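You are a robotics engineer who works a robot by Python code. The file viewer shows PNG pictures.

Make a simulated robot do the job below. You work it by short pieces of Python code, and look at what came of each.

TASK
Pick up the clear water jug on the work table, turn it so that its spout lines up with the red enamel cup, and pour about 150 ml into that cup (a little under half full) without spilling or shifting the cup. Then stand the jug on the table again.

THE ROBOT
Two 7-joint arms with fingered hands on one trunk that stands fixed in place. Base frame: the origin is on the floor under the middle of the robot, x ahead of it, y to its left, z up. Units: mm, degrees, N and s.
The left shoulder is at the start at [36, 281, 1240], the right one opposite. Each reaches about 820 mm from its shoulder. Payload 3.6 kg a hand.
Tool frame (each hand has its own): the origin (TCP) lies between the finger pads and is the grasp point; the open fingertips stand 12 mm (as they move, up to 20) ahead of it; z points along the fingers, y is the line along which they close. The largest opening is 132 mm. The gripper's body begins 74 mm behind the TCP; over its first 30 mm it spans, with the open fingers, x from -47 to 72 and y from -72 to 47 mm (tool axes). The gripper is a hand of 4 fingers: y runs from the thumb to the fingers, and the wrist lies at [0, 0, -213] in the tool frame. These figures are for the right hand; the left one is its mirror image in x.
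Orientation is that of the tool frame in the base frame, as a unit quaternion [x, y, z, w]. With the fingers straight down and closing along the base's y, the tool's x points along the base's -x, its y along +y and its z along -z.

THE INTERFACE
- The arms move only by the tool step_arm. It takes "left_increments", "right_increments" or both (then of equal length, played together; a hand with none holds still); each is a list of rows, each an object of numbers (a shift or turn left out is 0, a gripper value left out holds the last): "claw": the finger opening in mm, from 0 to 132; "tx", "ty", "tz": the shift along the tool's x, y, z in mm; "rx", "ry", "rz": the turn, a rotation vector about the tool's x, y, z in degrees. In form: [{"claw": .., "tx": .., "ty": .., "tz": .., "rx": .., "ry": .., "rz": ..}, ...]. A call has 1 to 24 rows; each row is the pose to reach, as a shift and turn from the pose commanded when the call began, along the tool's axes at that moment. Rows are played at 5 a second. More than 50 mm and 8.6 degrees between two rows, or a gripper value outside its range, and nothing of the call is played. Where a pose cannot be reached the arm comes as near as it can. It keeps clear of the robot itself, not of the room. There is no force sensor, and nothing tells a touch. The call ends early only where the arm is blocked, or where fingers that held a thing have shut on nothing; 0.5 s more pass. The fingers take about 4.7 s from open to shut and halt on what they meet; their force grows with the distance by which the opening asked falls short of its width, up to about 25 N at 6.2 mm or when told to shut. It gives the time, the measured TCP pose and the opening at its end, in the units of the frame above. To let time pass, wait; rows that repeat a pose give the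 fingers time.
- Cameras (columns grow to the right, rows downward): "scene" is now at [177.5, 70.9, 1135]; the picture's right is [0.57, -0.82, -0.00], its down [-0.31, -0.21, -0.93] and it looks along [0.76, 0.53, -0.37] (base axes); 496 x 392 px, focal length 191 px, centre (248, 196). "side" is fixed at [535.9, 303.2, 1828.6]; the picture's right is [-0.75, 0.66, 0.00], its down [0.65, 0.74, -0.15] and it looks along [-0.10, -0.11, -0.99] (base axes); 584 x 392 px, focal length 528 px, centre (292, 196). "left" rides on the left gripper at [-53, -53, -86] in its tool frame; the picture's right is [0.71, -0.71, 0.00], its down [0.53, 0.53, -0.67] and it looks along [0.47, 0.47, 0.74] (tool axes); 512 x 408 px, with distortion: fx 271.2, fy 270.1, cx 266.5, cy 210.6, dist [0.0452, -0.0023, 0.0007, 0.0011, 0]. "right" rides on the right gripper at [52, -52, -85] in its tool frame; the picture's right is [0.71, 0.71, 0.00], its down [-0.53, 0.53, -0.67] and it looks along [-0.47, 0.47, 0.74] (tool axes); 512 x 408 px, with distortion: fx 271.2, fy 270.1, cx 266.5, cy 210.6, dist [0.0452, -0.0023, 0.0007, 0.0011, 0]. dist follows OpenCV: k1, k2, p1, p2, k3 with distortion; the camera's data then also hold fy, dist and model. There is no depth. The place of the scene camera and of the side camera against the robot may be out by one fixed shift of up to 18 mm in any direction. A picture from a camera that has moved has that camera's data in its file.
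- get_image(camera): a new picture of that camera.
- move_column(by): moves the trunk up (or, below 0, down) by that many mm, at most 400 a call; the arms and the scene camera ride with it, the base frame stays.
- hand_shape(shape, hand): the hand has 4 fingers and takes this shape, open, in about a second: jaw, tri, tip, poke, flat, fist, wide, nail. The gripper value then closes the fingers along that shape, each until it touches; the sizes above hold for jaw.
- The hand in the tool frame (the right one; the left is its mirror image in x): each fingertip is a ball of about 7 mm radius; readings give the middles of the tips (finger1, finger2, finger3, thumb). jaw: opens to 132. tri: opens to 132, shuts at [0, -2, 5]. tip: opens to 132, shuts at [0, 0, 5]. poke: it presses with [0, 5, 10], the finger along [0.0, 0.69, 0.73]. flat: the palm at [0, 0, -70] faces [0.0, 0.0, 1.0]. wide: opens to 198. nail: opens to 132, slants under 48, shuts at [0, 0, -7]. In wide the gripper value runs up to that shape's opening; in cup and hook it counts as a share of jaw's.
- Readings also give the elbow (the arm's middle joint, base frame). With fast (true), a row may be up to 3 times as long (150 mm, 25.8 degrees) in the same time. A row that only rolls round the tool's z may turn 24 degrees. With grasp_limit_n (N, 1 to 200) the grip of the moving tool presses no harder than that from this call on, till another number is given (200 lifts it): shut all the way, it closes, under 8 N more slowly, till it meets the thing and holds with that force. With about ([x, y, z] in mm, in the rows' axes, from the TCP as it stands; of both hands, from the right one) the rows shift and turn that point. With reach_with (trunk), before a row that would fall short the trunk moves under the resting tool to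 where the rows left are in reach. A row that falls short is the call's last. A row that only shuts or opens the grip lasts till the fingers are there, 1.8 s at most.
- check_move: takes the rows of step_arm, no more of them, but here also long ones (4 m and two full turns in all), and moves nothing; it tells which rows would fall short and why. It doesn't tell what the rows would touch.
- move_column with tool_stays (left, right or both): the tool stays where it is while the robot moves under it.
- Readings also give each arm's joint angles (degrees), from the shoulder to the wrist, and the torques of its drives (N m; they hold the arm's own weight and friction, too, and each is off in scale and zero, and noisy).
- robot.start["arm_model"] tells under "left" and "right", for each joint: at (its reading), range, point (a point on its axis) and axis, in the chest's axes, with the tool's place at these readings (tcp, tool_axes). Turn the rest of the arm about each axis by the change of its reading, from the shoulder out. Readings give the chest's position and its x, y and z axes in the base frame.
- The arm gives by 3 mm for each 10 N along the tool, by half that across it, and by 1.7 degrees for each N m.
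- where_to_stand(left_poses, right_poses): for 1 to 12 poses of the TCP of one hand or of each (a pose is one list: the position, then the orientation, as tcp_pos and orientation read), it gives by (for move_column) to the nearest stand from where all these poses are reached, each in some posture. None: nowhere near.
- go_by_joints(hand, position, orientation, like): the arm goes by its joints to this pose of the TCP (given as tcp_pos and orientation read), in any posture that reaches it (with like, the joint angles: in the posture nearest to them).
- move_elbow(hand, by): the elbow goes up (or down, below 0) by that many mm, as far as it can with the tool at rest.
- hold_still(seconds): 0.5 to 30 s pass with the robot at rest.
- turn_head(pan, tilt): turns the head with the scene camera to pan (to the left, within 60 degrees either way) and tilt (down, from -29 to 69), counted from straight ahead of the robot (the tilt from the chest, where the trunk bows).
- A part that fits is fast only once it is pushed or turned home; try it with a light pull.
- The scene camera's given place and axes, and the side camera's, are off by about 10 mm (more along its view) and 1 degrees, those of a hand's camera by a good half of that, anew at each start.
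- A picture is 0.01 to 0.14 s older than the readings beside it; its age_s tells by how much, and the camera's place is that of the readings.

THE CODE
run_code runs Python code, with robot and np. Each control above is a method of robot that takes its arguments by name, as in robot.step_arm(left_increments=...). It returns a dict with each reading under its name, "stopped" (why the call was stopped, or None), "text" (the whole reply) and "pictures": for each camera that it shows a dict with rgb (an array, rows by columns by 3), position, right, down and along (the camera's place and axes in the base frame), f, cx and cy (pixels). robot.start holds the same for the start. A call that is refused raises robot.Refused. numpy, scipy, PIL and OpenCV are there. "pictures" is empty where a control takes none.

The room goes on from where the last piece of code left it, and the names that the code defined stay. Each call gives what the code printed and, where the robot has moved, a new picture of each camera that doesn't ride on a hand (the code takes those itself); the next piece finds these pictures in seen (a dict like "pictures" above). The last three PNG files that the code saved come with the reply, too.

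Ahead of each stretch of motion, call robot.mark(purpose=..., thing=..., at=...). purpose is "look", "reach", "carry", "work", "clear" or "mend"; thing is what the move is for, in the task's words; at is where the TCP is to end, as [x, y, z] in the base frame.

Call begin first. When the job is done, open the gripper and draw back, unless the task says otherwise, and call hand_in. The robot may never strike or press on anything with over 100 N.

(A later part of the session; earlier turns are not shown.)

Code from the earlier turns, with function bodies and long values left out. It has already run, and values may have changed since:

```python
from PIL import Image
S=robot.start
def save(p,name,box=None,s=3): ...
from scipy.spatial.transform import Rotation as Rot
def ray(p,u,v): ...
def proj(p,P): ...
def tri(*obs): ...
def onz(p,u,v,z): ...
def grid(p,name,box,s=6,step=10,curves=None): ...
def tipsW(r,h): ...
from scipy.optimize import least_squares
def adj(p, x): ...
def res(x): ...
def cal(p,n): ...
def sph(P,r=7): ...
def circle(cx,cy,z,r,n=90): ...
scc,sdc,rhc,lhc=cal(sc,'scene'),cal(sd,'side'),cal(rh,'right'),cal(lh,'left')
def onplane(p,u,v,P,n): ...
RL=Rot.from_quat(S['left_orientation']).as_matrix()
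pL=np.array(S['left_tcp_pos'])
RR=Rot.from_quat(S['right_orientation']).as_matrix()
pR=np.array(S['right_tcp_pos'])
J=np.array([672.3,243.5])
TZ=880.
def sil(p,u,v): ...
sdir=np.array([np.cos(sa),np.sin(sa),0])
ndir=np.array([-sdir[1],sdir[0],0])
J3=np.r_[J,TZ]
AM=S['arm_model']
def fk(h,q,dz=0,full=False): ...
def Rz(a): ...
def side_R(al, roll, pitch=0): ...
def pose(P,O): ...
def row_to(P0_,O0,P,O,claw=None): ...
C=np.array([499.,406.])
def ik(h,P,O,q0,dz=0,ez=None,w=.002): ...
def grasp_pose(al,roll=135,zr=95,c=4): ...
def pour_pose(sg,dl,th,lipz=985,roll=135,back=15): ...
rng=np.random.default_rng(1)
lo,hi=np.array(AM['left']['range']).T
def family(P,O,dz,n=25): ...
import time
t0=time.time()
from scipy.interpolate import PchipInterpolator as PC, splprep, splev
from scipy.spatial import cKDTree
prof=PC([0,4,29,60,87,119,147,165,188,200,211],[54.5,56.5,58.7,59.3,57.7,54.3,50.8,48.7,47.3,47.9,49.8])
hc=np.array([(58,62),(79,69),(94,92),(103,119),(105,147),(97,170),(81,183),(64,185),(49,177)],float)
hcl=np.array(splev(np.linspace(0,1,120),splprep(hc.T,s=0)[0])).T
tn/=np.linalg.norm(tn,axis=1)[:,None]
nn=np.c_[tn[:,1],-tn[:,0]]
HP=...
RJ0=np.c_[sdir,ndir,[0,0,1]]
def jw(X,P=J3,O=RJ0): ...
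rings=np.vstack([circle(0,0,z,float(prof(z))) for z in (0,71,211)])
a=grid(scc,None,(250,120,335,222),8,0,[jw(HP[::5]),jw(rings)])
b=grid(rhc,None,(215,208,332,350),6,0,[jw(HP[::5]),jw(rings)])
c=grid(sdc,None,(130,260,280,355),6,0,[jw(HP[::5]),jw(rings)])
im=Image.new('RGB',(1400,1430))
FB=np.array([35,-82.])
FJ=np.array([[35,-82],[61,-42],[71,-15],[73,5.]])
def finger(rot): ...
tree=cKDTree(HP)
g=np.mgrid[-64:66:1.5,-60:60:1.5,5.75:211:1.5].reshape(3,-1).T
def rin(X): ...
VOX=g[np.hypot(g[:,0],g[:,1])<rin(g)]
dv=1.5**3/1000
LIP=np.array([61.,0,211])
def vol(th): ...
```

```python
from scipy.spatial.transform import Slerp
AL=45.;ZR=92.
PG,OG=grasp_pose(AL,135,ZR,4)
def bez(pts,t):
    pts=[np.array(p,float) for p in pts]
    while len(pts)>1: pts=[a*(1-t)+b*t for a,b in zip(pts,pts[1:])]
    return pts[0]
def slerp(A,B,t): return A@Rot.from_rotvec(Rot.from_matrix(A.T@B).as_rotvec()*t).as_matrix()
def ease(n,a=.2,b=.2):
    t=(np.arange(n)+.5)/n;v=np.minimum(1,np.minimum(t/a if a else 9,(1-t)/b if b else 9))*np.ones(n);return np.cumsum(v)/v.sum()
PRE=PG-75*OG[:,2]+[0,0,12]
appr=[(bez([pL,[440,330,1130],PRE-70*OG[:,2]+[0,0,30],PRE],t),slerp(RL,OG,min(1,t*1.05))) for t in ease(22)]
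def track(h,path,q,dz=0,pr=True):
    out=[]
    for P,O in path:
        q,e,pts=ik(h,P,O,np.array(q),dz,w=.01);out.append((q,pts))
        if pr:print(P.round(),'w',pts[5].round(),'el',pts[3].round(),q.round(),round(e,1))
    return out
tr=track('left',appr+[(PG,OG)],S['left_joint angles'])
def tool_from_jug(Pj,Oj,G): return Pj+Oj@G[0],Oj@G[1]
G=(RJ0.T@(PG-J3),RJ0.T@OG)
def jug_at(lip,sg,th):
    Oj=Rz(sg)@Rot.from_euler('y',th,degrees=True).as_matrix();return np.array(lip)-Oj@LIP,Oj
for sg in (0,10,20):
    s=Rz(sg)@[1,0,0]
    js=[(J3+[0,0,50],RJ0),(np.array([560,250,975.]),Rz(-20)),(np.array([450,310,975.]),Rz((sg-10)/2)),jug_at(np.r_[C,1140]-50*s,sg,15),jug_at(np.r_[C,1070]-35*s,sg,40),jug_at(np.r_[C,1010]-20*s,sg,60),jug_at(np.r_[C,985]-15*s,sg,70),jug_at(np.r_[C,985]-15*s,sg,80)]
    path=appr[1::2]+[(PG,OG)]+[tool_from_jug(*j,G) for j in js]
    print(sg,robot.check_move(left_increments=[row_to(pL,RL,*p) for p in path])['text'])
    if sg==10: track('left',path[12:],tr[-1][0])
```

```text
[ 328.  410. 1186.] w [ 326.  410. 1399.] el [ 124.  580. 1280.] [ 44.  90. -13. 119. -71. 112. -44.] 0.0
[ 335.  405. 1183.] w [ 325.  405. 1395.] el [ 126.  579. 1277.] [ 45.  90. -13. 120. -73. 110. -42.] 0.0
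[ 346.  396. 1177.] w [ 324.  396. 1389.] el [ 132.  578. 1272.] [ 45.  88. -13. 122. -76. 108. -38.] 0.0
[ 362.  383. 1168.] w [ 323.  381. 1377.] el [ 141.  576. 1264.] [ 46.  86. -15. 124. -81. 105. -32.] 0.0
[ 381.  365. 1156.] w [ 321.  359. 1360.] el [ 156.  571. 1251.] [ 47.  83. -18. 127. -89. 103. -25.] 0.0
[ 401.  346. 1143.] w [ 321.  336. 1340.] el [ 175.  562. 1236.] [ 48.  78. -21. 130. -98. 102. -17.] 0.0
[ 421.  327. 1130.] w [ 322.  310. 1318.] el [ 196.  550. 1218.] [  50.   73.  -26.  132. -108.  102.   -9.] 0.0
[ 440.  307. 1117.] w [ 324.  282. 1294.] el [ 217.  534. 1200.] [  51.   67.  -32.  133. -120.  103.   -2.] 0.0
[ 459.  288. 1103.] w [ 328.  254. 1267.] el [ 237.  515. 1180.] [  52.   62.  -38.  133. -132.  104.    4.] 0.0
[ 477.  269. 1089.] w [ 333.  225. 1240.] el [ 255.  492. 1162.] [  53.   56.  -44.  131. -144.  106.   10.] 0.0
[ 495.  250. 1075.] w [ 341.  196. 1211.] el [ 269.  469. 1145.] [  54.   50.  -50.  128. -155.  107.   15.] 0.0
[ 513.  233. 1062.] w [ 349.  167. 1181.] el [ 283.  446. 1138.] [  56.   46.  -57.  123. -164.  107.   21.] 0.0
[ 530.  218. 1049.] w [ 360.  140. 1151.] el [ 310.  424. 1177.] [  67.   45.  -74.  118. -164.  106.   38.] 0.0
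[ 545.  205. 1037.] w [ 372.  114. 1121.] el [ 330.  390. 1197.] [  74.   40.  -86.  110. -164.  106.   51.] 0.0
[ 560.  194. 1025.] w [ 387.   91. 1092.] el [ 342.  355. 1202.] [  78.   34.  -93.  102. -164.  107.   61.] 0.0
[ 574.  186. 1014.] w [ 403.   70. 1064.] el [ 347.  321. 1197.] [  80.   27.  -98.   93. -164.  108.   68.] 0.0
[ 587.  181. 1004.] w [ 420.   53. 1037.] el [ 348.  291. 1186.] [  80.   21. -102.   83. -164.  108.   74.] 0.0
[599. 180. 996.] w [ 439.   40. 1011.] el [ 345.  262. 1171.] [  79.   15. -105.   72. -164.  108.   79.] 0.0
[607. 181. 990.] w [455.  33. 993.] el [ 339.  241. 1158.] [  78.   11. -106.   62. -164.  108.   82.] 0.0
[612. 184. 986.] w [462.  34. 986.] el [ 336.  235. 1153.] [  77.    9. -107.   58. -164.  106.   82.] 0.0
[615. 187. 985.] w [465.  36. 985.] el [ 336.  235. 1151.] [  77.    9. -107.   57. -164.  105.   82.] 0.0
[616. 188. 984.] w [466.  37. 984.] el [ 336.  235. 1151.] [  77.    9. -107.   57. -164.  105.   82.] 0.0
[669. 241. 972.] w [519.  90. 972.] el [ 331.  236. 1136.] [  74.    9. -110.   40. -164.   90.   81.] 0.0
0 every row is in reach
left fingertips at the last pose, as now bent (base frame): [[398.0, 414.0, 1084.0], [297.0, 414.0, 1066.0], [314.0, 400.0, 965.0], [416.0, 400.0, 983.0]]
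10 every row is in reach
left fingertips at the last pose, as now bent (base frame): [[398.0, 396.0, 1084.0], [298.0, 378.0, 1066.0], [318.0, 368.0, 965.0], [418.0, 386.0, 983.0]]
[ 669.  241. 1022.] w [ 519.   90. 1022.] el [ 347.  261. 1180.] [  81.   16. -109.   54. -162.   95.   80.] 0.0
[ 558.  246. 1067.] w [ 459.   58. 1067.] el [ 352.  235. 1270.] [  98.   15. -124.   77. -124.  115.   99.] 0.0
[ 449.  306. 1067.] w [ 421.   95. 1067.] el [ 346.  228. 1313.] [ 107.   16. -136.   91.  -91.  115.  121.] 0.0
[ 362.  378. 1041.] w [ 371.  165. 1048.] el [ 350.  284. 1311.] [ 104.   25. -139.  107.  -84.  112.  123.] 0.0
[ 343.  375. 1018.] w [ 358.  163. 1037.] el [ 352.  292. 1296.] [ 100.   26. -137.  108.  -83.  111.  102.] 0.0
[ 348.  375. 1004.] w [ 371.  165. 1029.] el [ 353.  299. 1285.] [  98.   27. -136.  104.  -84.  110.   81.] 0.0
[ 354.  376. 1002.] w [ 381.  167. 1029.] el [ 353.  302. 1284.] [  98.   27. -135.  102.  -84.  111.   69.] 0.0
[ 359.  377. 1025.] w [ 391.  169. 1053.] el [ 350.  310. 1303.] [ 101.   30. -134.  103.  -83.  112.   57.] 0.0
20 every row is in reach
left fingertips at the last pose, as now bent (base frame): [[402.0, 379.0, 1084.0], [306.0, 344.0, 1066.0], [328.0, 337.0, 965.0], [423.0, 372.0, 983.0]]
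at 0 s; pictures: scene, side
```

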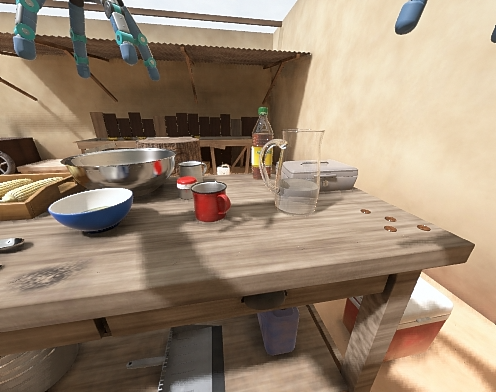

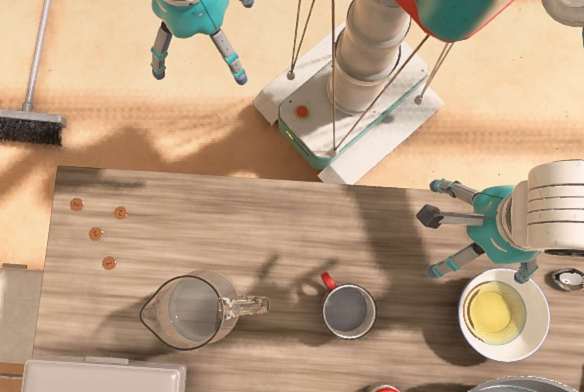

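```python
SG=10.
def sm(t): t=np.clip(t,0,1);return t*t*(3-2*t)
def carry_j(t):
    xy=bez([J,[540,190],[372,185],[352,380]],t)
    return np.r_[xy,TZ+45],Rz(-37.2+(SG+37.2)*sm((t-.25)/.75))
cj=[carry_j(t) for t in np.linspace(0,1,11)]
cp=[tool_from_jug(*j,G) for j in cj]
tr2=track('left',cp,tr[-1][0])
cuppts=np.vstack([circle(*C,z,44) for z in (900,930,957)]+[np.array([[486+d,332,z] for d in (-8,0,8) for z in (910,930,950)])])
JP=np.vstack([HP[::7]]+[circle(0,0,z,float(prof(z)),40) for z in range(0,212,15)])
ct=cKDTree(cuppts)
print([round(ct.query(jw(JP,*j))[0].min()) for j in cj])
pj=[jug_at(np.r_[C,z]-b*(Rz(SG)@[1,0,0]),SG,th) for z,b,th in ((1070,35,40),(1010,20,60),(985,15,70),(985,15,78))]
pp=[tool_from_jug(*j,G) for j in pj];tr3=track('left',pp,tr2[-1][0],pr=False)
print(robot.check_move(left_increments=[row_to(pL,RL,*p) for p in appr[3::3]+[(PG,OG)]+cp+pp])['text'])
def arm_sph(h,q,ro=73):
    P,O,pts=fk(h,q,0,True);s=[]
    s+=[np.r_[x,55] for x in np.linspace(pts[1],pts[3],8)]+[np.r_[x,50] for x in np.linspace(pts[3],pts[5],8)]+[np.r_[P+O@[0,0,z],50] for z in (-170,-130,-100)]
    s.append(np.r_[P+O@[60 if h=='right' else -55,-58,-95],22])
    for d in ([1,0],[0,1],[-1,0],[0,-1]):
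        for r_,z in ((ro,5),(ro*.84,-42)): s.append(np.r_[P+O@[d[0]*r_,d[1]*r_,z],10])
    return np.array(s)
SW=np.vstack([arm_sph('left',q,100) for q,_ in tr[6:]+tr2+tr3]+[np.array([np.r_[j[0]+j[1]@[0,0,z],70] for z in (60,120,170)]) for j in cj+pj])
SP=np.vstack([arm_sph('left',tr3[2][0],90)])
camT=RR.T@(rhc['position']-pR);camA=RR.T@np.c_[rhc['right'],rhc['down'],rhc['along']]
def rcam(P,O):
    p=dict(rhc);p['position']=P+O@camT;p['right'],p['down'],p['along']=(O@camA).T;return p
def segd(a,b,Sp):
    d=b-a;t=np.clip((Sp[:,:3]-a)@d/(d@d),0,1);return (np.linalg.norm(a+t[:,None]*d-Sp[:,:3],axis=1)-Sp[:,3]).min()
qR0=np.array(S['right_joint angles']);C3=np.r_[C,957]
def ev(q):
    P,O=fk('right',q);p=rcam(P,O);s=arm_sph('right',q)
    cl=(np.linalg.norm(s[:,None,:3]-SW[None,:,:3],axis=2)-s[:,None,3]-SW[None,:,3]).min()
    d=p['position']-C3;D=np.linalg.norm(d)
    return dict(P=P,cam=p['position'],cl=cl,uv=proj(p,C3)[0],D=D,el=np.degrees(np.arcsin(d[2]/D)),s1=segd(sdc['position'],C3,s),s2=segd(sdc['position'],np.r_[J,1091],s),los=segd(p['position'],C3,SP),uvj=proj(p,np.r_[J,1000])[0])
def cost(q):
    e=ev(q);h=lambda x:max(0,x)**2
    return e['D']+h(50-e['cl'])+h(abs(e['uv'][0]-268)-70)+h(e['uv'][1]-225)+h(50-e['uv'][1])+20*h(40-e['el'])+h(50-e['s1'])+.3*h(50-e['s2'])+h(40-e['los'])+.01*((q-qR0)**2).sum()+5*sum(h(a) for a in np.r_[lo+6-q,q-hi+6])+5*h(42-q[3])
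from scipy.optimize import minimize
sol=[]
for i in range(4):
    o=minimize(cost,qR0+(rng.normal(size=7)*15 if i else 0),method='BFGS',options=dict(maxiter=60));sol.append((o.fun,o.x));print(round(o.fun),o.x.round(),{k:np.round(v) for k,v in ev(o.x).items()})
```

```text
[ 669.  241. 1017.] w [ 519.   90. 1017.] el [ 345.  259. 1176.] [  80.   15. -109.   53. -162.   95.   80.] 0.0
[ 629.  226. 1017.] w [ 478.   76. 1017.] el [ 348.  272. 1186.] [  81.   18. -109.   66. -162.  105.   83.] 0.0
[ 587.  216. 1017.] w [ 437.   65. 1017.] el [ 349.  280. 1190.] [  81.   19. -108.   77. -161.  114.   86.] 0.0
[ 546.  210. 1017.] w [ 397.   58. 1017.] el [ 353.  243. 1235.] [  92.   15. -123.   86. -140.  115.  103.] 0.0
[ 506.  209. 1017.] w [ 369.   46. 1017.] el [ 347.  205. 1258.] [  98.    9. -130.   90. -123.  115.  114.] 0.0
[ 468.  215. 1017.] w [ 353.   36. 1017.] el [ 340.  180. 1268.] [ 102.    5. -133.   92. -108.  115.  122.] 0.0
[ 434.  229. 1017.] w [ 348.   34. 1017.] el [ 336.  169. 1273.] [ 103.    3. -134.   92.  -96.  115.  127.] 0.0
[ 404.  251. 1017.] w [ 351.   44. 1017.] el [ 338.  175. 1275.] [ 103.    4. -135.   93.  -86.  115.  131.] 0.0
[ 380.  282. 1017.] w [ 357.   70. 1017.] el [ 345.  198. 1276.] [ 102.    8. -136.   95.  -81.  115.  136.] 0.0
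[ 362.  323. 1017.] w [ 362.  111. 1017.] el [ 350.  228. 1281.] [ 101.   14. -138.   99.  -79.  113.  139.] 0.0
[ 352.  376. 1017.] w [ 360.  163. 1017.] el [ 353.  263. 1289.] [ 101.   20. -143.  104.  -82.  109.  140.] 0.0
[111, 95, 80, 73, 62, 55, 50, 48, 50, 55, 47]
every row is in reach
left fingertips at the last pose, as now bent (base frame): [[395.0, 396.0, 1081.0], [296.0, 378.0, 1059.0], [319.0, 368.0, 959.0], [419.0, 386.0, 981.0]]
605 [105.  23. -63.  75.  86. -68. -72.] {'P': array([ 513.,  119., 1260.]), 'cam': array([ 509.,   -6., 1303.]), 'cl': np.float64(49.0), 'uv': array([339., 132.]), 'D': np.float64(538.0), 'el': np.float64(40.0), 's1': np.float64(183.0), 's2': np.float64(117.0), 'los': np.float64(39.0), 'uvj': array([254.,   8.])}
552 [ 86.  11. -37.  42. 105. -86.  46.] {'P': array([ 530.,   88., 1176.]), 'cam': array([ 499.,   51., 1299.]), 'cl': np.float64(50.0), 'uv': array([316.,  50.]), 'D': np.float64(493.0), 'el': np.float64(44.0), 's1': np.float64(224.0), 's2': np.float64(147.0), 'los': np.float64(39.0), 'uvj': array([365., 198.])}
565 [100.  14. -59.  42. 122. -71.  34.] {'P': array([ 538.,  133., 1238.]), 'cam': array([ 470.,   89., 1343.]), 'cl': np.float64(50.0), 'uv': array([247.,  50.]), 'D': np.float64(501.0), 'el': np.float64(50.0), 's1': np.float64(172.0), 's2': np.float64(102.0), 'los': np.float64(38.0), 'uvj': array([266., 202.])}
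559 [ 91.  13. -48.  41. 114. -82.  51.] {'P': array([ 524.,  100., 1191.]), 'cam': array([ 496.,   71., 1317.]), 'cl': np.float64(50.0), 'uv': array([317.,  50.]), 'D': np.float64(492.0), 'el': np.float64(47.0), 's1': np.float64(208.0), 's2': np.float64(138.0), 'los': np.float64(40.0), 'uvj': array([370., 198.])}
at 0 s; pictures: scene, side
```

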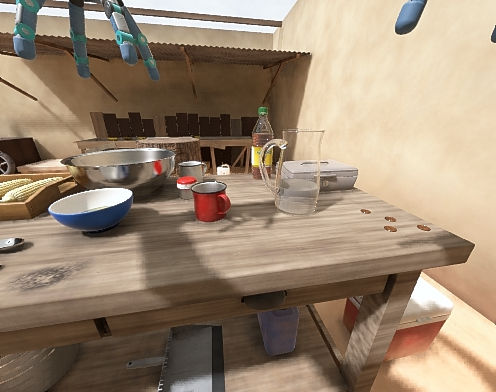

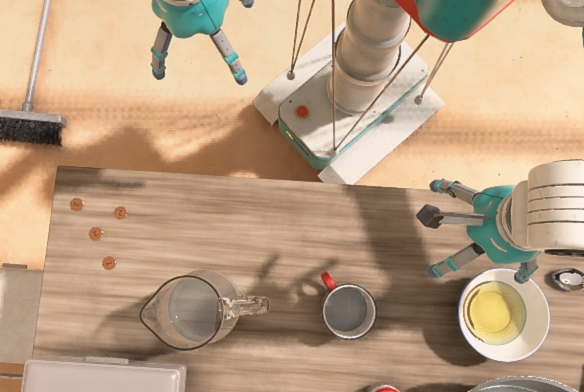

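```python
PV,OV=fk('right',sol[2][1])
CMD={'left':(pL,RL),'right':(pR,RR)}
LOG=[]
def show(r,h='left'):
    print('t',r['time'],'stopped',r['stopped'],r[h+'_tcp_pos'],'w',r[h+'_width'],'q',r[h+'_joint angles'],'el',r[h+'_elbow'],'chest',r.get('chest position'))
    O=Rot.from_quat(r[h+'_orientation']).as_matrix()
    print(' err',np.array(r[h+'_tcp_pos'])-CMD[h][0],np.degrees(Rot.from_matrix(O@CMD[h][1].T).as_rotvec()).round(2).tolist(),'tips',r[h+'_fingertips'],'tq',r[h+'_joint torques'])
def rows_for(h,path,claw=None):
    return [row_to(*CMD[h],P,O,None if claw is None else (claw[i] if hasattr(claw,'__len__') else claw)) for i,(P,O) in enumerate(path)]
def check(h,path): return robot.check_move(**{h+'_increments':rows_for(h,path)})['text'].split('\n')[0]
def go(h,path,claw=None,quiet=False,chk=True,**kw):
    if chk:
        c=check(h,path);assert c.startswith('every row'),c
    r=robot.step_arm(**{h+'_increments':rows_for(h,path,claw)},**kw);CMD[h]=path[-1];LOG.append(r)
    if not quiet:show(r,h)
    return r
def pic(n): return cal(robot.get_image(camera=n)['pictures'][n],n)
jt=cKDTree(jw(JP))
for P,O in appr[6::2]:
    pts,rad=finger(25);X=np.vstack([P+np.c_[pts[:,0]*d[0],pts[:,0]*d[1],pts[:,1]]@O.T for d in ([1,0],[0,1],[-1,0],[0,-1])])
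    print(round(jt.query(X)[0].min()),round(ct.query(X)[0].min()),round(X[:,2].min()),end=' | ')
rp=[(pR+(PV-pR)*t,slerp(RR,OV,t)) for t in ease(10,.3,.3)]
robot.mark(purpose='look',thing='red enamel cup',at=PV.tolist())
r=go('right',rp)
robot.mark(purpose='reach',thing='clear water jug',at=PG.tolist())
r=robot.hand_shape(shape='wide',hand='left');show(r)
r=go('left',appr);print(r['text'])
a,b=pic('left'),pic('right')
grid(a,'a.png',(0,0,512,408),2,0,[jw(HP[::9]),jw(rings)]);grid(b,'b.png',(0,0,512,408),3,0,[jw(rings),circle(*C,957.5,43.3)])
```

```text
178 198 1098 | 145 155 1053 | 114 119 1010 | 99 84 974 | 86 83 944 | 81 103 924 | 74 119 914 | 66 119 909 | Traceback (most recent call last):
  File "code15", line 25, in <module>
    r=go('right',rp)
  File "code15", line 15, in go
    r=robot.step_arm(**{h+'_increments':rows_for(h,path,claw)},**kw);CMD[h]=path[-1];LOG.append(r)
Refused: row 3 steps farther than a row can; nothing moved
at 0 s; pictures: scene, side
```

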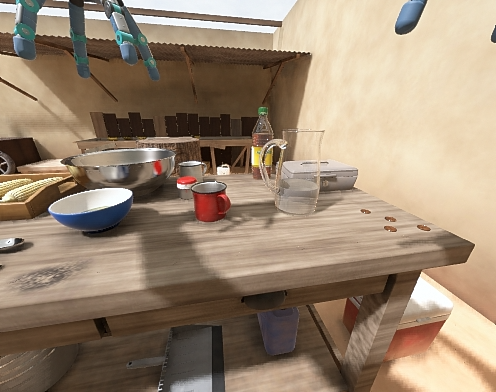

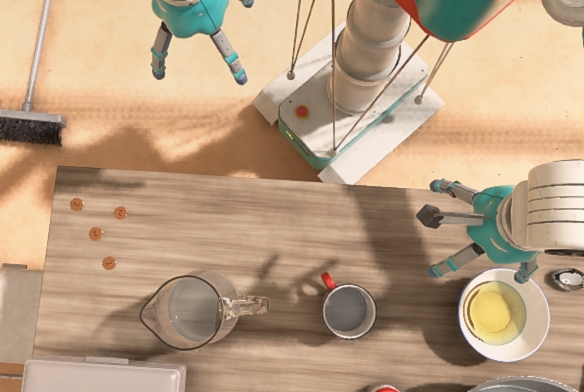

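```python
def steps(h,path):
    p=[CMD[h]]+list(path);return max(np.linalg.norm(a[0]-b[0]) for a,b in zip(p,p[1:])),max(np.degrees(Rot.from_matrix(a[1].T@b[1]).magnitude()) for a,b in zip(p,p[1:]))
print(np.degrees(Rot.from_matrix(RR.T@OV).magnitude()))
for n in range(11,25):
    rp=[(pR+(PV-pR)*t,slerp(RR,OV,t)) for t in ease(n,.25,.25)]
    if steps('right',rp)[1]<8:break
print(n,steps('right',rp),steps('left',appr));assert steps('left',appr)[1]<8.5
robot.mark(purpose='look',thing='red enamel cup',at=PV.tolist())
r=go('right',rp)
robot.mark(purpose='reach',thing='clear water jug',at=PG.tolist())
r=robot.hand_shape(shape='wide',hand='left');show(r)
r=go('left',appr);print(r['text'])
a,b=pic('left'),pic('right')
grid(a,'a.png',(0,0,512,408),2,0,[jw(HP[::9]),jw(rings)]);grid(b,'b.png',(0,0,512,408),3,0,[jw(rings),circle(*C,957.5,43.3)])
```

```text
89.82233780689656
15 (np.float64(16.136549813035096), np.float64(7.972396846765981)) (np.float64(30.727816462845794), np.float64(7.1443318663433475))
t 3.5 stopped None [538.0, 133.0, 1237.6] w 131.5 q [97.1, 11.4, -48.2, 41.2, 110.5, -75.0, 36.3] el [345.5, -208.8, 1293.5] chest [2.7, 0.5, 1233.3]
 err [ 0.2 -0.1 -0.9] [-0.01, 0.1, 0.27] tips [[71.9, 0.0, 4.3], [-0.3, 72.2, 4.8], [-71.8, -0.1, 4.4], [-0.2, -72.5, 5.0]] tq [14.29, 4.82, 3.86, 0.87, 0.3, 0.33, -0.11]
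t 4.5 stopped None [325.9, 411.1, 1187.6] w 195.2 q [44.4, 90.5, -12.5, 118.8, -70.4, 112.7, -44.2] el [121.3, 579.0, 1281.5] chest [2.7, 0.6, 1233.3]
 err [-0.2 -0.1  0.2] [-0.0, 0.11, -0.0] tips [[-103.7, 0.1, -16.7], [-0.4, 103.3, -17.2], [103.7, 0.4, -17.8], [-0.2, -104.0, -18.4]] tq [7.29, 9.08, 5.03, -1.17, 0.07, -0.06, -0.02]
t 10.0 stopped None [616.2, 187.6, 984.0] w 192.8 q [80.5, 8.6, -114.2, 58.2, -156.1, 104.1, 86.5] el [337.3, 226.5, 1167.6] chest [3.0, 0.5, 1232.9]
 err [-0.2 -0.   0. ] [0.16, 0.17, -0.23] tips [[-103.7, 0.1, -16.7], [-0.4, 103.3, -17.2], [103.7, 0.4, -17.8], [0.2, -104.1, -17.3]] tq [15.56, 4.5, 3.45, -1.16, -0.35, 0.45, -0.01]
time: 10.0
left_tcp_pos: [616.2, 187.6, 984.0]
left_orientation: [-0.498, 0.502, 0.0, 0.707]
left_width: 192.8
left_shape: wide
left_fingertips: [[-103.7, 0.1, -16.7], [-0.4, 103.3, -17.2], [103.7, 0.4, -17.8], [0.2, -104.1, -17.3]]
left_joint angles: [80.5, 8.6, -114.2, 58.2, -156.1, 104.1, 86.5]
left_joint torques: [15.56, 4.5, 3.45, -1.16, -0.35, 0.45, -0.01]
left_elbow: [337.3, 226.5, 1167.6]
right_tcp_pos: [538.2, 134.2, 1239.0]
right_orientation: [0.57, 0.709, 0.295, -0.292]
right_width: 131.5
right_shape: jaw
right_fingertips: [[71.9, 0.0, 4.3], [-0.3, 72.2, 4.8], [-71.8, -0.1, 4.4], [-0.2, -72.5, 5.0]]
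right_joint angles: [97.2, 11.4, -48.2, 41.1, 110.5, -75.2, 36.2]
right_joint torques: [14.74, 4.69, 4.46, 0.69, 0.36, 0.42, 0.01]
right_elbow: [345.5, -208.8, 1293.5]
left joints allow a turn about the tool's z of: [190.0, -90.0]
trunk travel left (down, up): [-511.0, 165.0]
chest position: [3.0, 0.5, 1232.9]
chest axes: [[1.0, 0.0, -0.0095], [0.0, 1.0, 0.0], [0.0095, 0.0, 1.0]]
head pan, tilt: [35.0, 21.9]
at 10 s; pictures: scene, side, a.png, b.png
```

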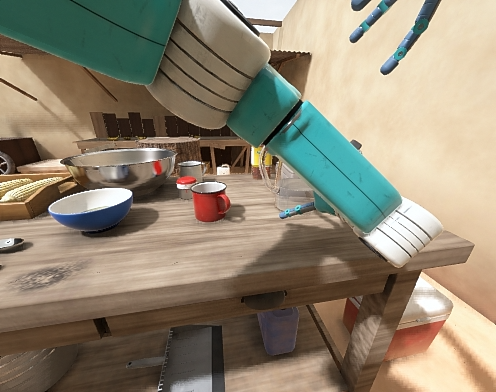

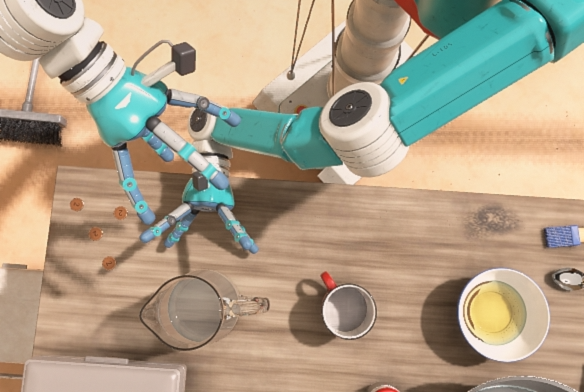

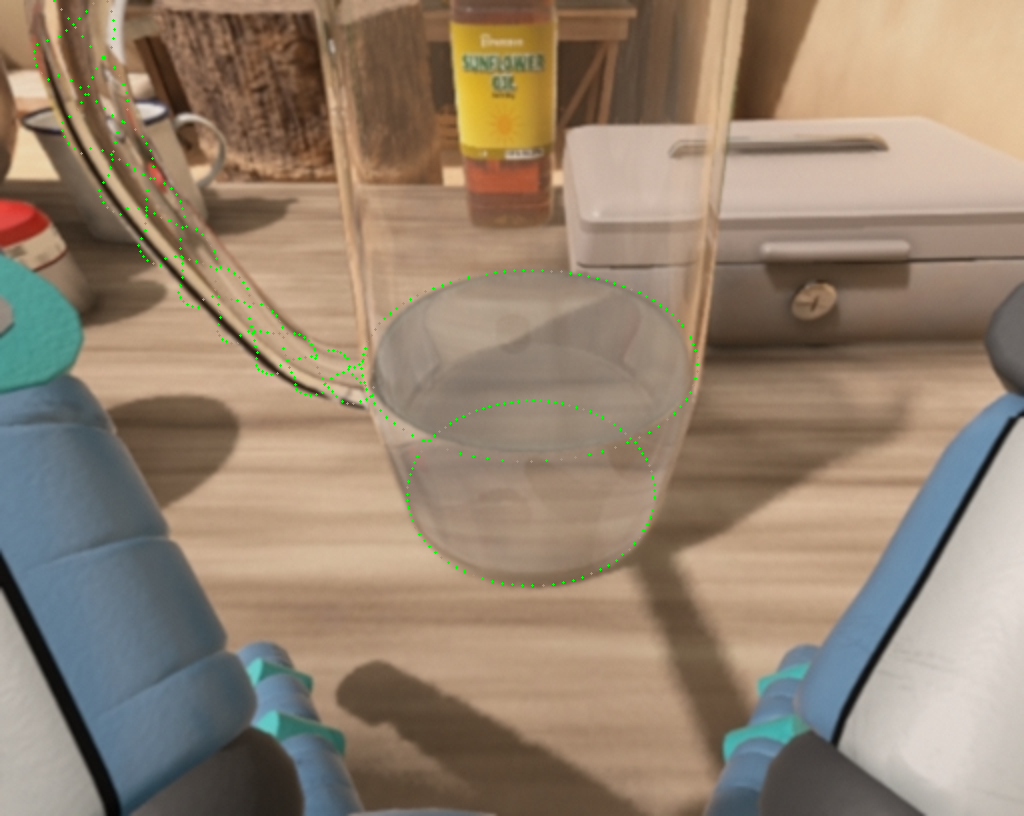

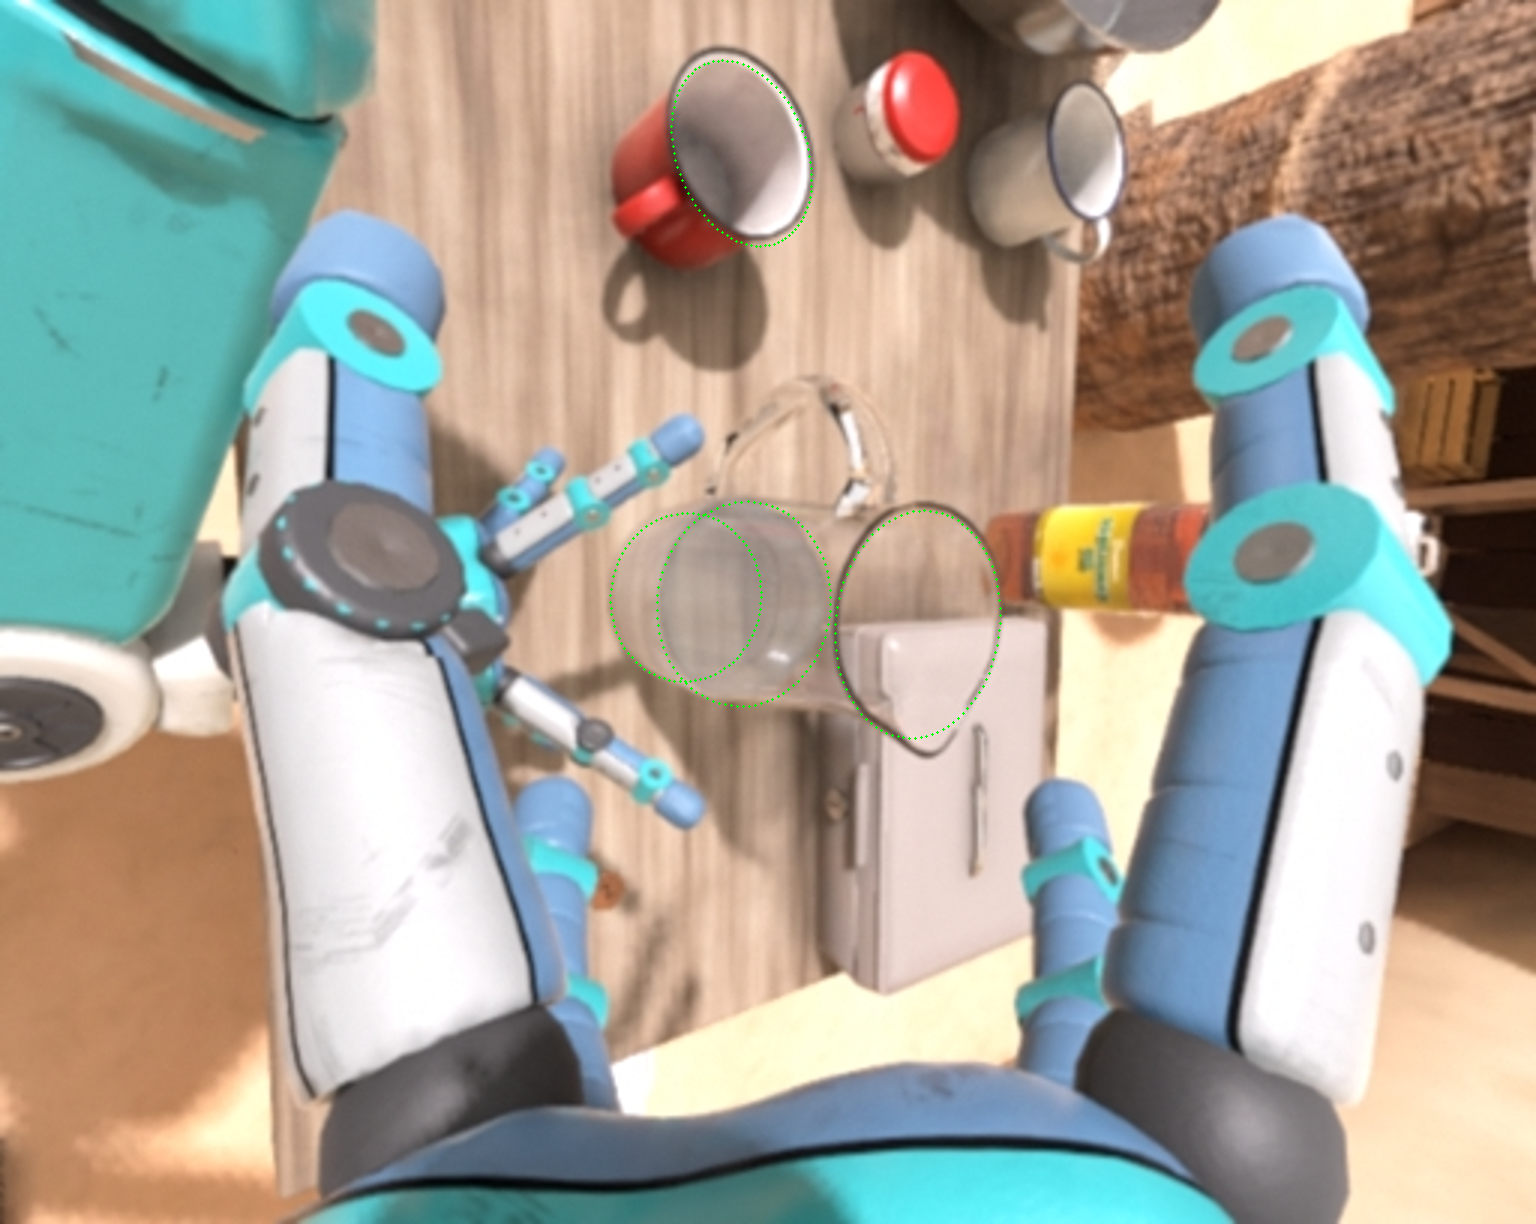

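```python
V1={n:robot.get_image(camera=n)['pictures'][n] for n in ('left','right','side','scene')};R1=r
TL1,TR1=tipsW(r,'left'),tipsW(r,'right')
robot.mark(purpose='reach',thing='clear water jug',at=PG.tolist())
path=[(bez([PRE,PG-45*OG[:,2],PG],t),OG) for t in ease(8,.25,.5)]
r=go('left',path+[(PG,OG)]*2,claw=[198]*8+[120,120]);print(r['text'])
a,b=pic('left'),pic('right')
grid(a,'a.png',(0,0,512,408),2,0,[jw(HP[::9]),jw(rings)]);grid(b,'b.png',(140,100,360,300),6,0,[jw(rings)]);grid(pic('side'),'c.png',(120,215,290,360),7,0,[jw(rings)])
```

```text
t 14.4 stopped None [667.8, 237.4, 971.1] w 155.4 q [79.1, 7.0, -123.3, 42.2, -150.7, 88.7, 86.3] el [335.4, 226.0, 1155.8] chest [2.9, -0.4, 1233.6]
 err [-1.7 -3.3 -0.9] [0.55, 0.36, -0.16] tips [[-85.9, 0.2, -1.0], [-0.5, 89.3, -4.9], [84.5, 0.6, -0.7], [0.6, -71.9, 4.8]] tq [14.42, 6.71, 1.83, -3.4, 0.05, 0.23, 0.13]
time: 14.4
left_tcp_pos: [667.8, 237.4, 971.1]
left_orientation: [-0.496, 0.503, 0.003, 0.708]
left_width: 155.4
left_shape: wide
left_fingertips: [[-85.9, 0.2, -1.0], [-0.5, 89.3, -4.9], [84.5, 0.6, -0.7], [0.6, -71.9, 4.8]]
left_joint angles: [79.1, 7.0, -123.3, 42.2, -150.7, 88.7, 86.3]
left_joint torques: [14.42, 6.71, 1.83, -3.4, 0.05, 0.23, 0.13]
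left_elbow: [335.4, 226.0, 1155.8]
right_tcp_pos: [537.4, 133.6, 1239.7]
right_orientation: [0.571, 0.708, 0.296, -0.292]
right_width: 131.5
right_shape: jaw
right_fingertips: [[71.9, 0.0, 4.3], [-0.3, 72.2, 4.8], [-71.8, -0.1, 4.4], [-0.2, -72.5, 5.0]]
right_joint angles: [97.2, 11.4, -48.2, 41.0, 110.5, -75.2, 36.1]
right_joint torques: [15.09, 4.15, 4.22, 0.84, 0.37, 0.33, -0.04]
right_elbow: [345.5, -208.8, 1293.5]
left joints allow a turn about the tool's z of: [260.0, -90.0]
trunk travel left (down, up): [-511.0, 165.0]
chest position: [2.9, -0.4, 1233.6]
chest axes: [[1.0, -0.0001, -0.009], [0.0001, 1.0, 0.0006], [0.009, -0.0006, 1.0]]
head pan, tilt: [35.0, 21.9]
at 14 s; pictures: scene, side, a.png, b.png, c.png
```

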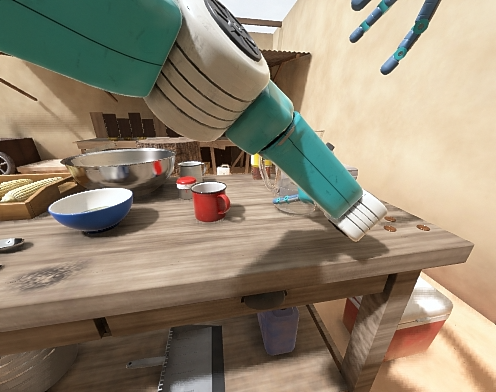

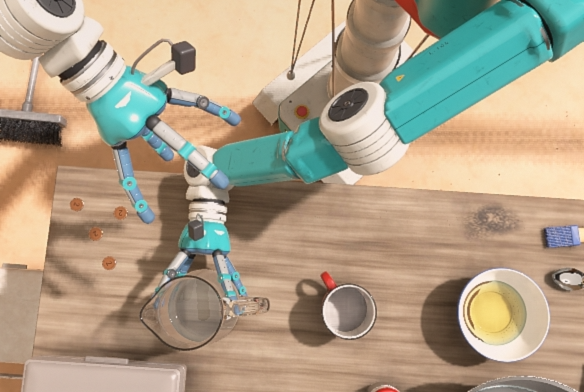

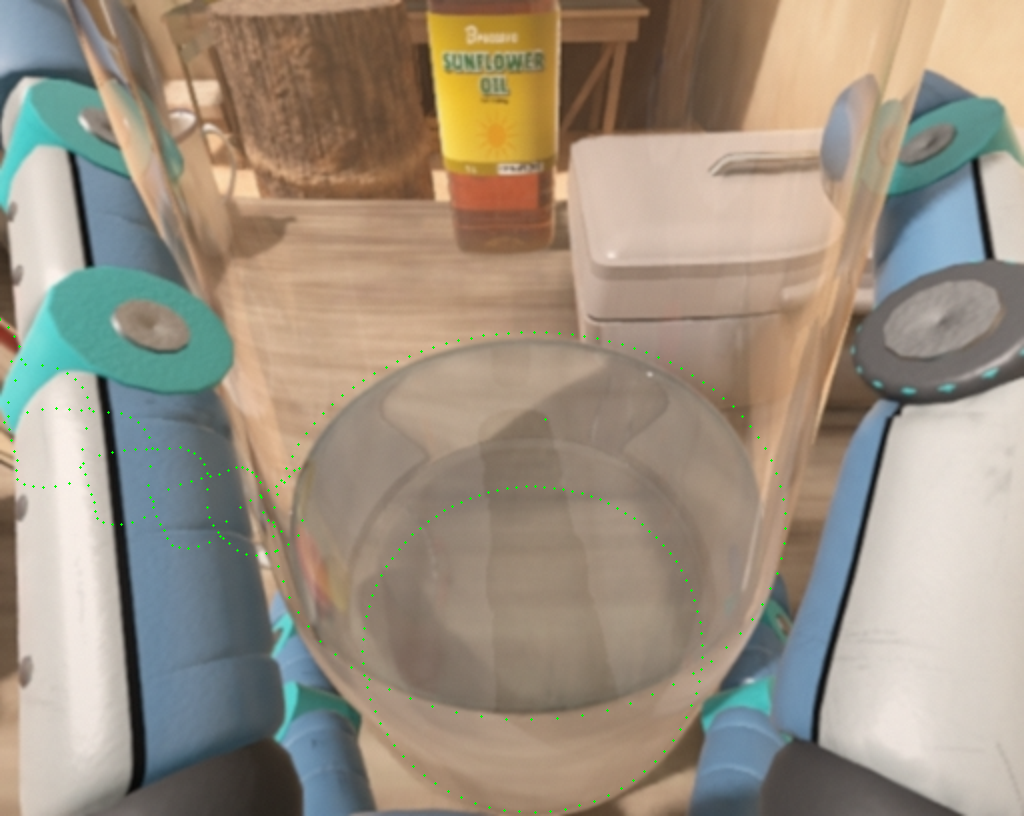

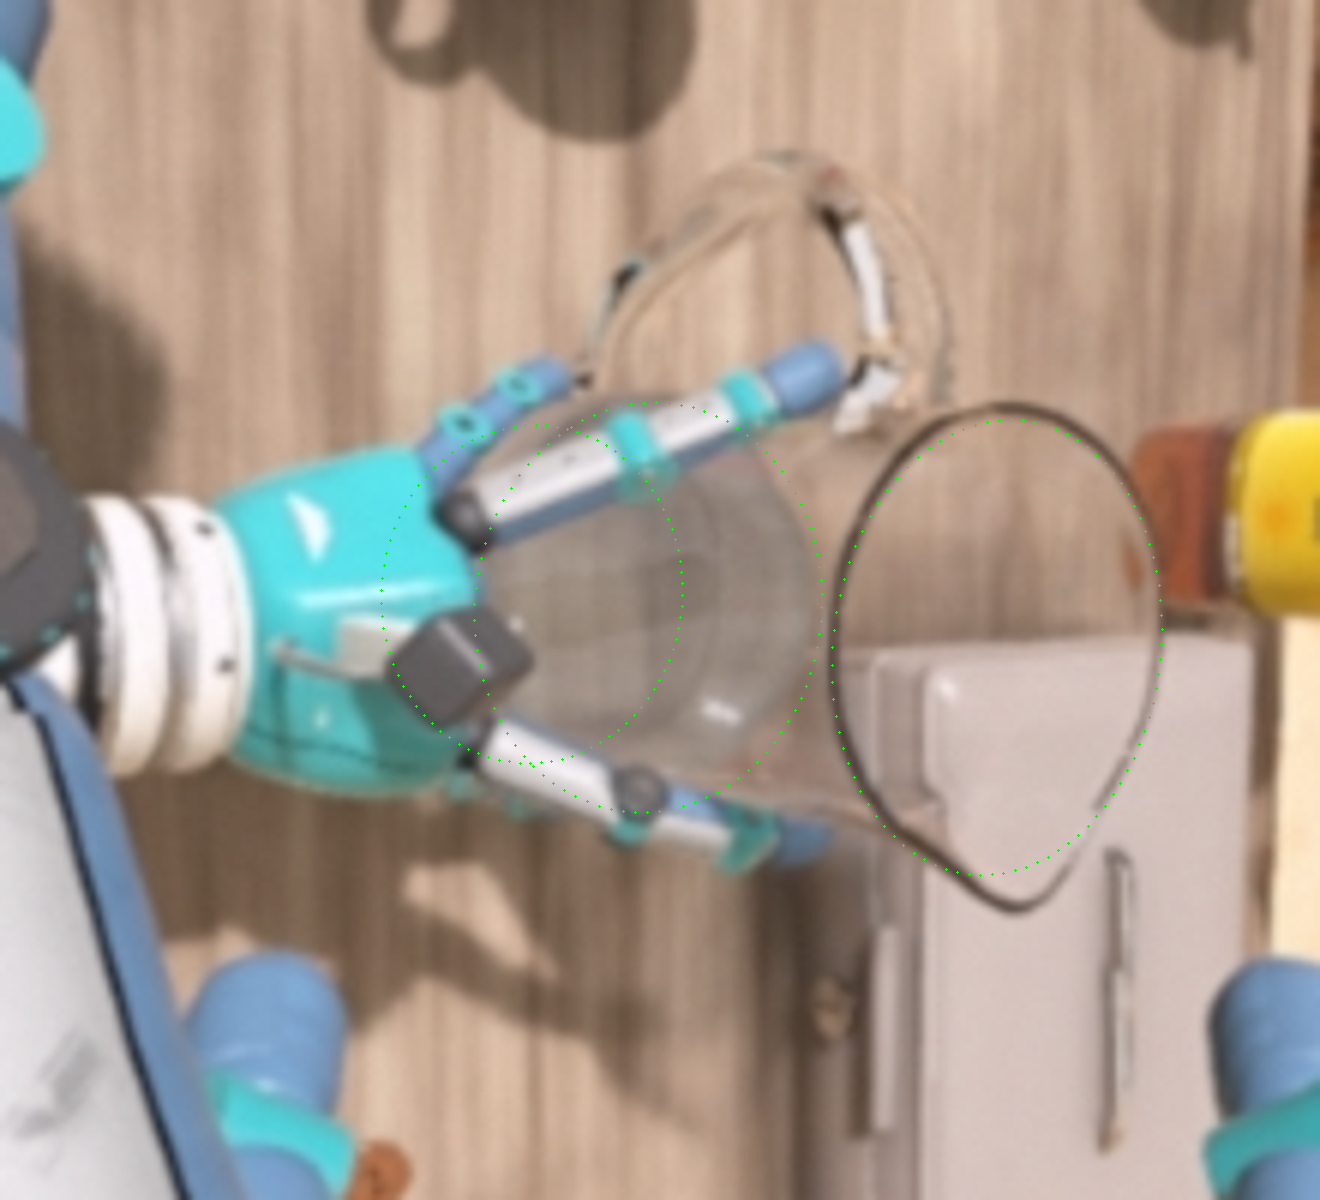

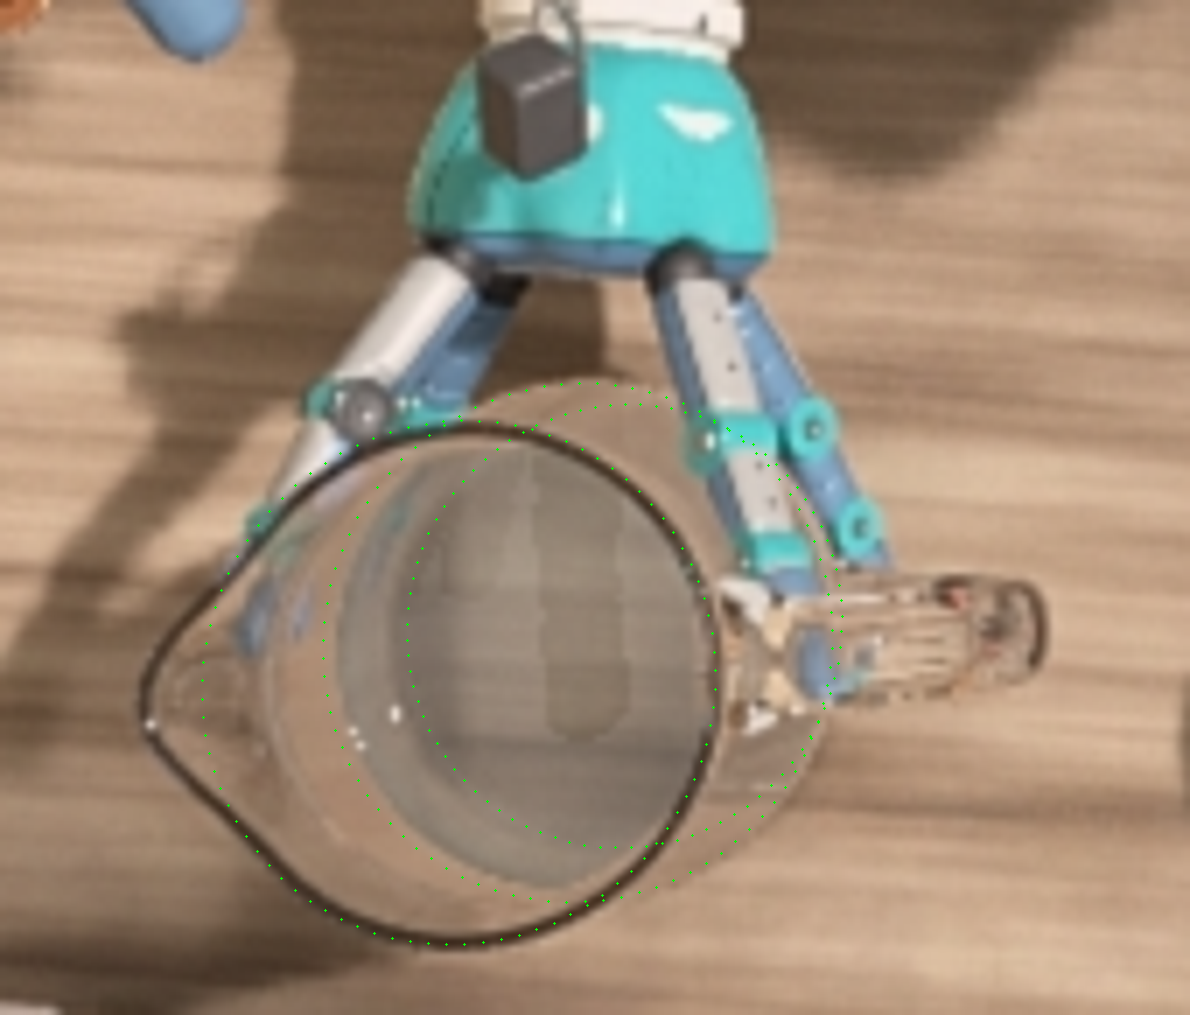

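```python
V2={n:robot.get_image(camera=n)['pictures'][n] for n in ('left','right','side','scene')};R2=r
robot.mark(purpose='carry',thing='clear water jug',at=(PG+[0,0,24]).tolist())
path=[(PG+np.array([0,0,24])*t-4*t*OG[:,2],OG) for t in ease(7,.5,.3)]
r=go('left',path)
a,b=pic('left'),pic('right')
grid(a,'a.png',(0,0,512,408),2,0);grid(b,'b.png',(140,100,380,300),5,0);grid(pic('scene'),'c.png',(240,140,400,250),7,0)
```

```text
t 17.1 stopped None [666.5, 236.7, 995.9] w 157.0 q [83.4, 10.7, -122.2, 50.8, -149.7, 91.9, 87.2] el [344.9, 235.5, 1180.9] chest [4.7, -0.5, 1234.3]
 err [-0.1 -1.1 -0.1] [-0.2, 0.2, 0.0] tips [[-84.0, 0.0, 0.6], [0.3, 93.4, -7.0], [84.5, 0.6, -0.7], [0.3, -70.8, 4.7]] tq [25.06, 7.48, 2.4, -5.83, -2.66, 2.38, -0.17]
at 17 s; pictures: scene, side, a.png, b.png, c.png
```

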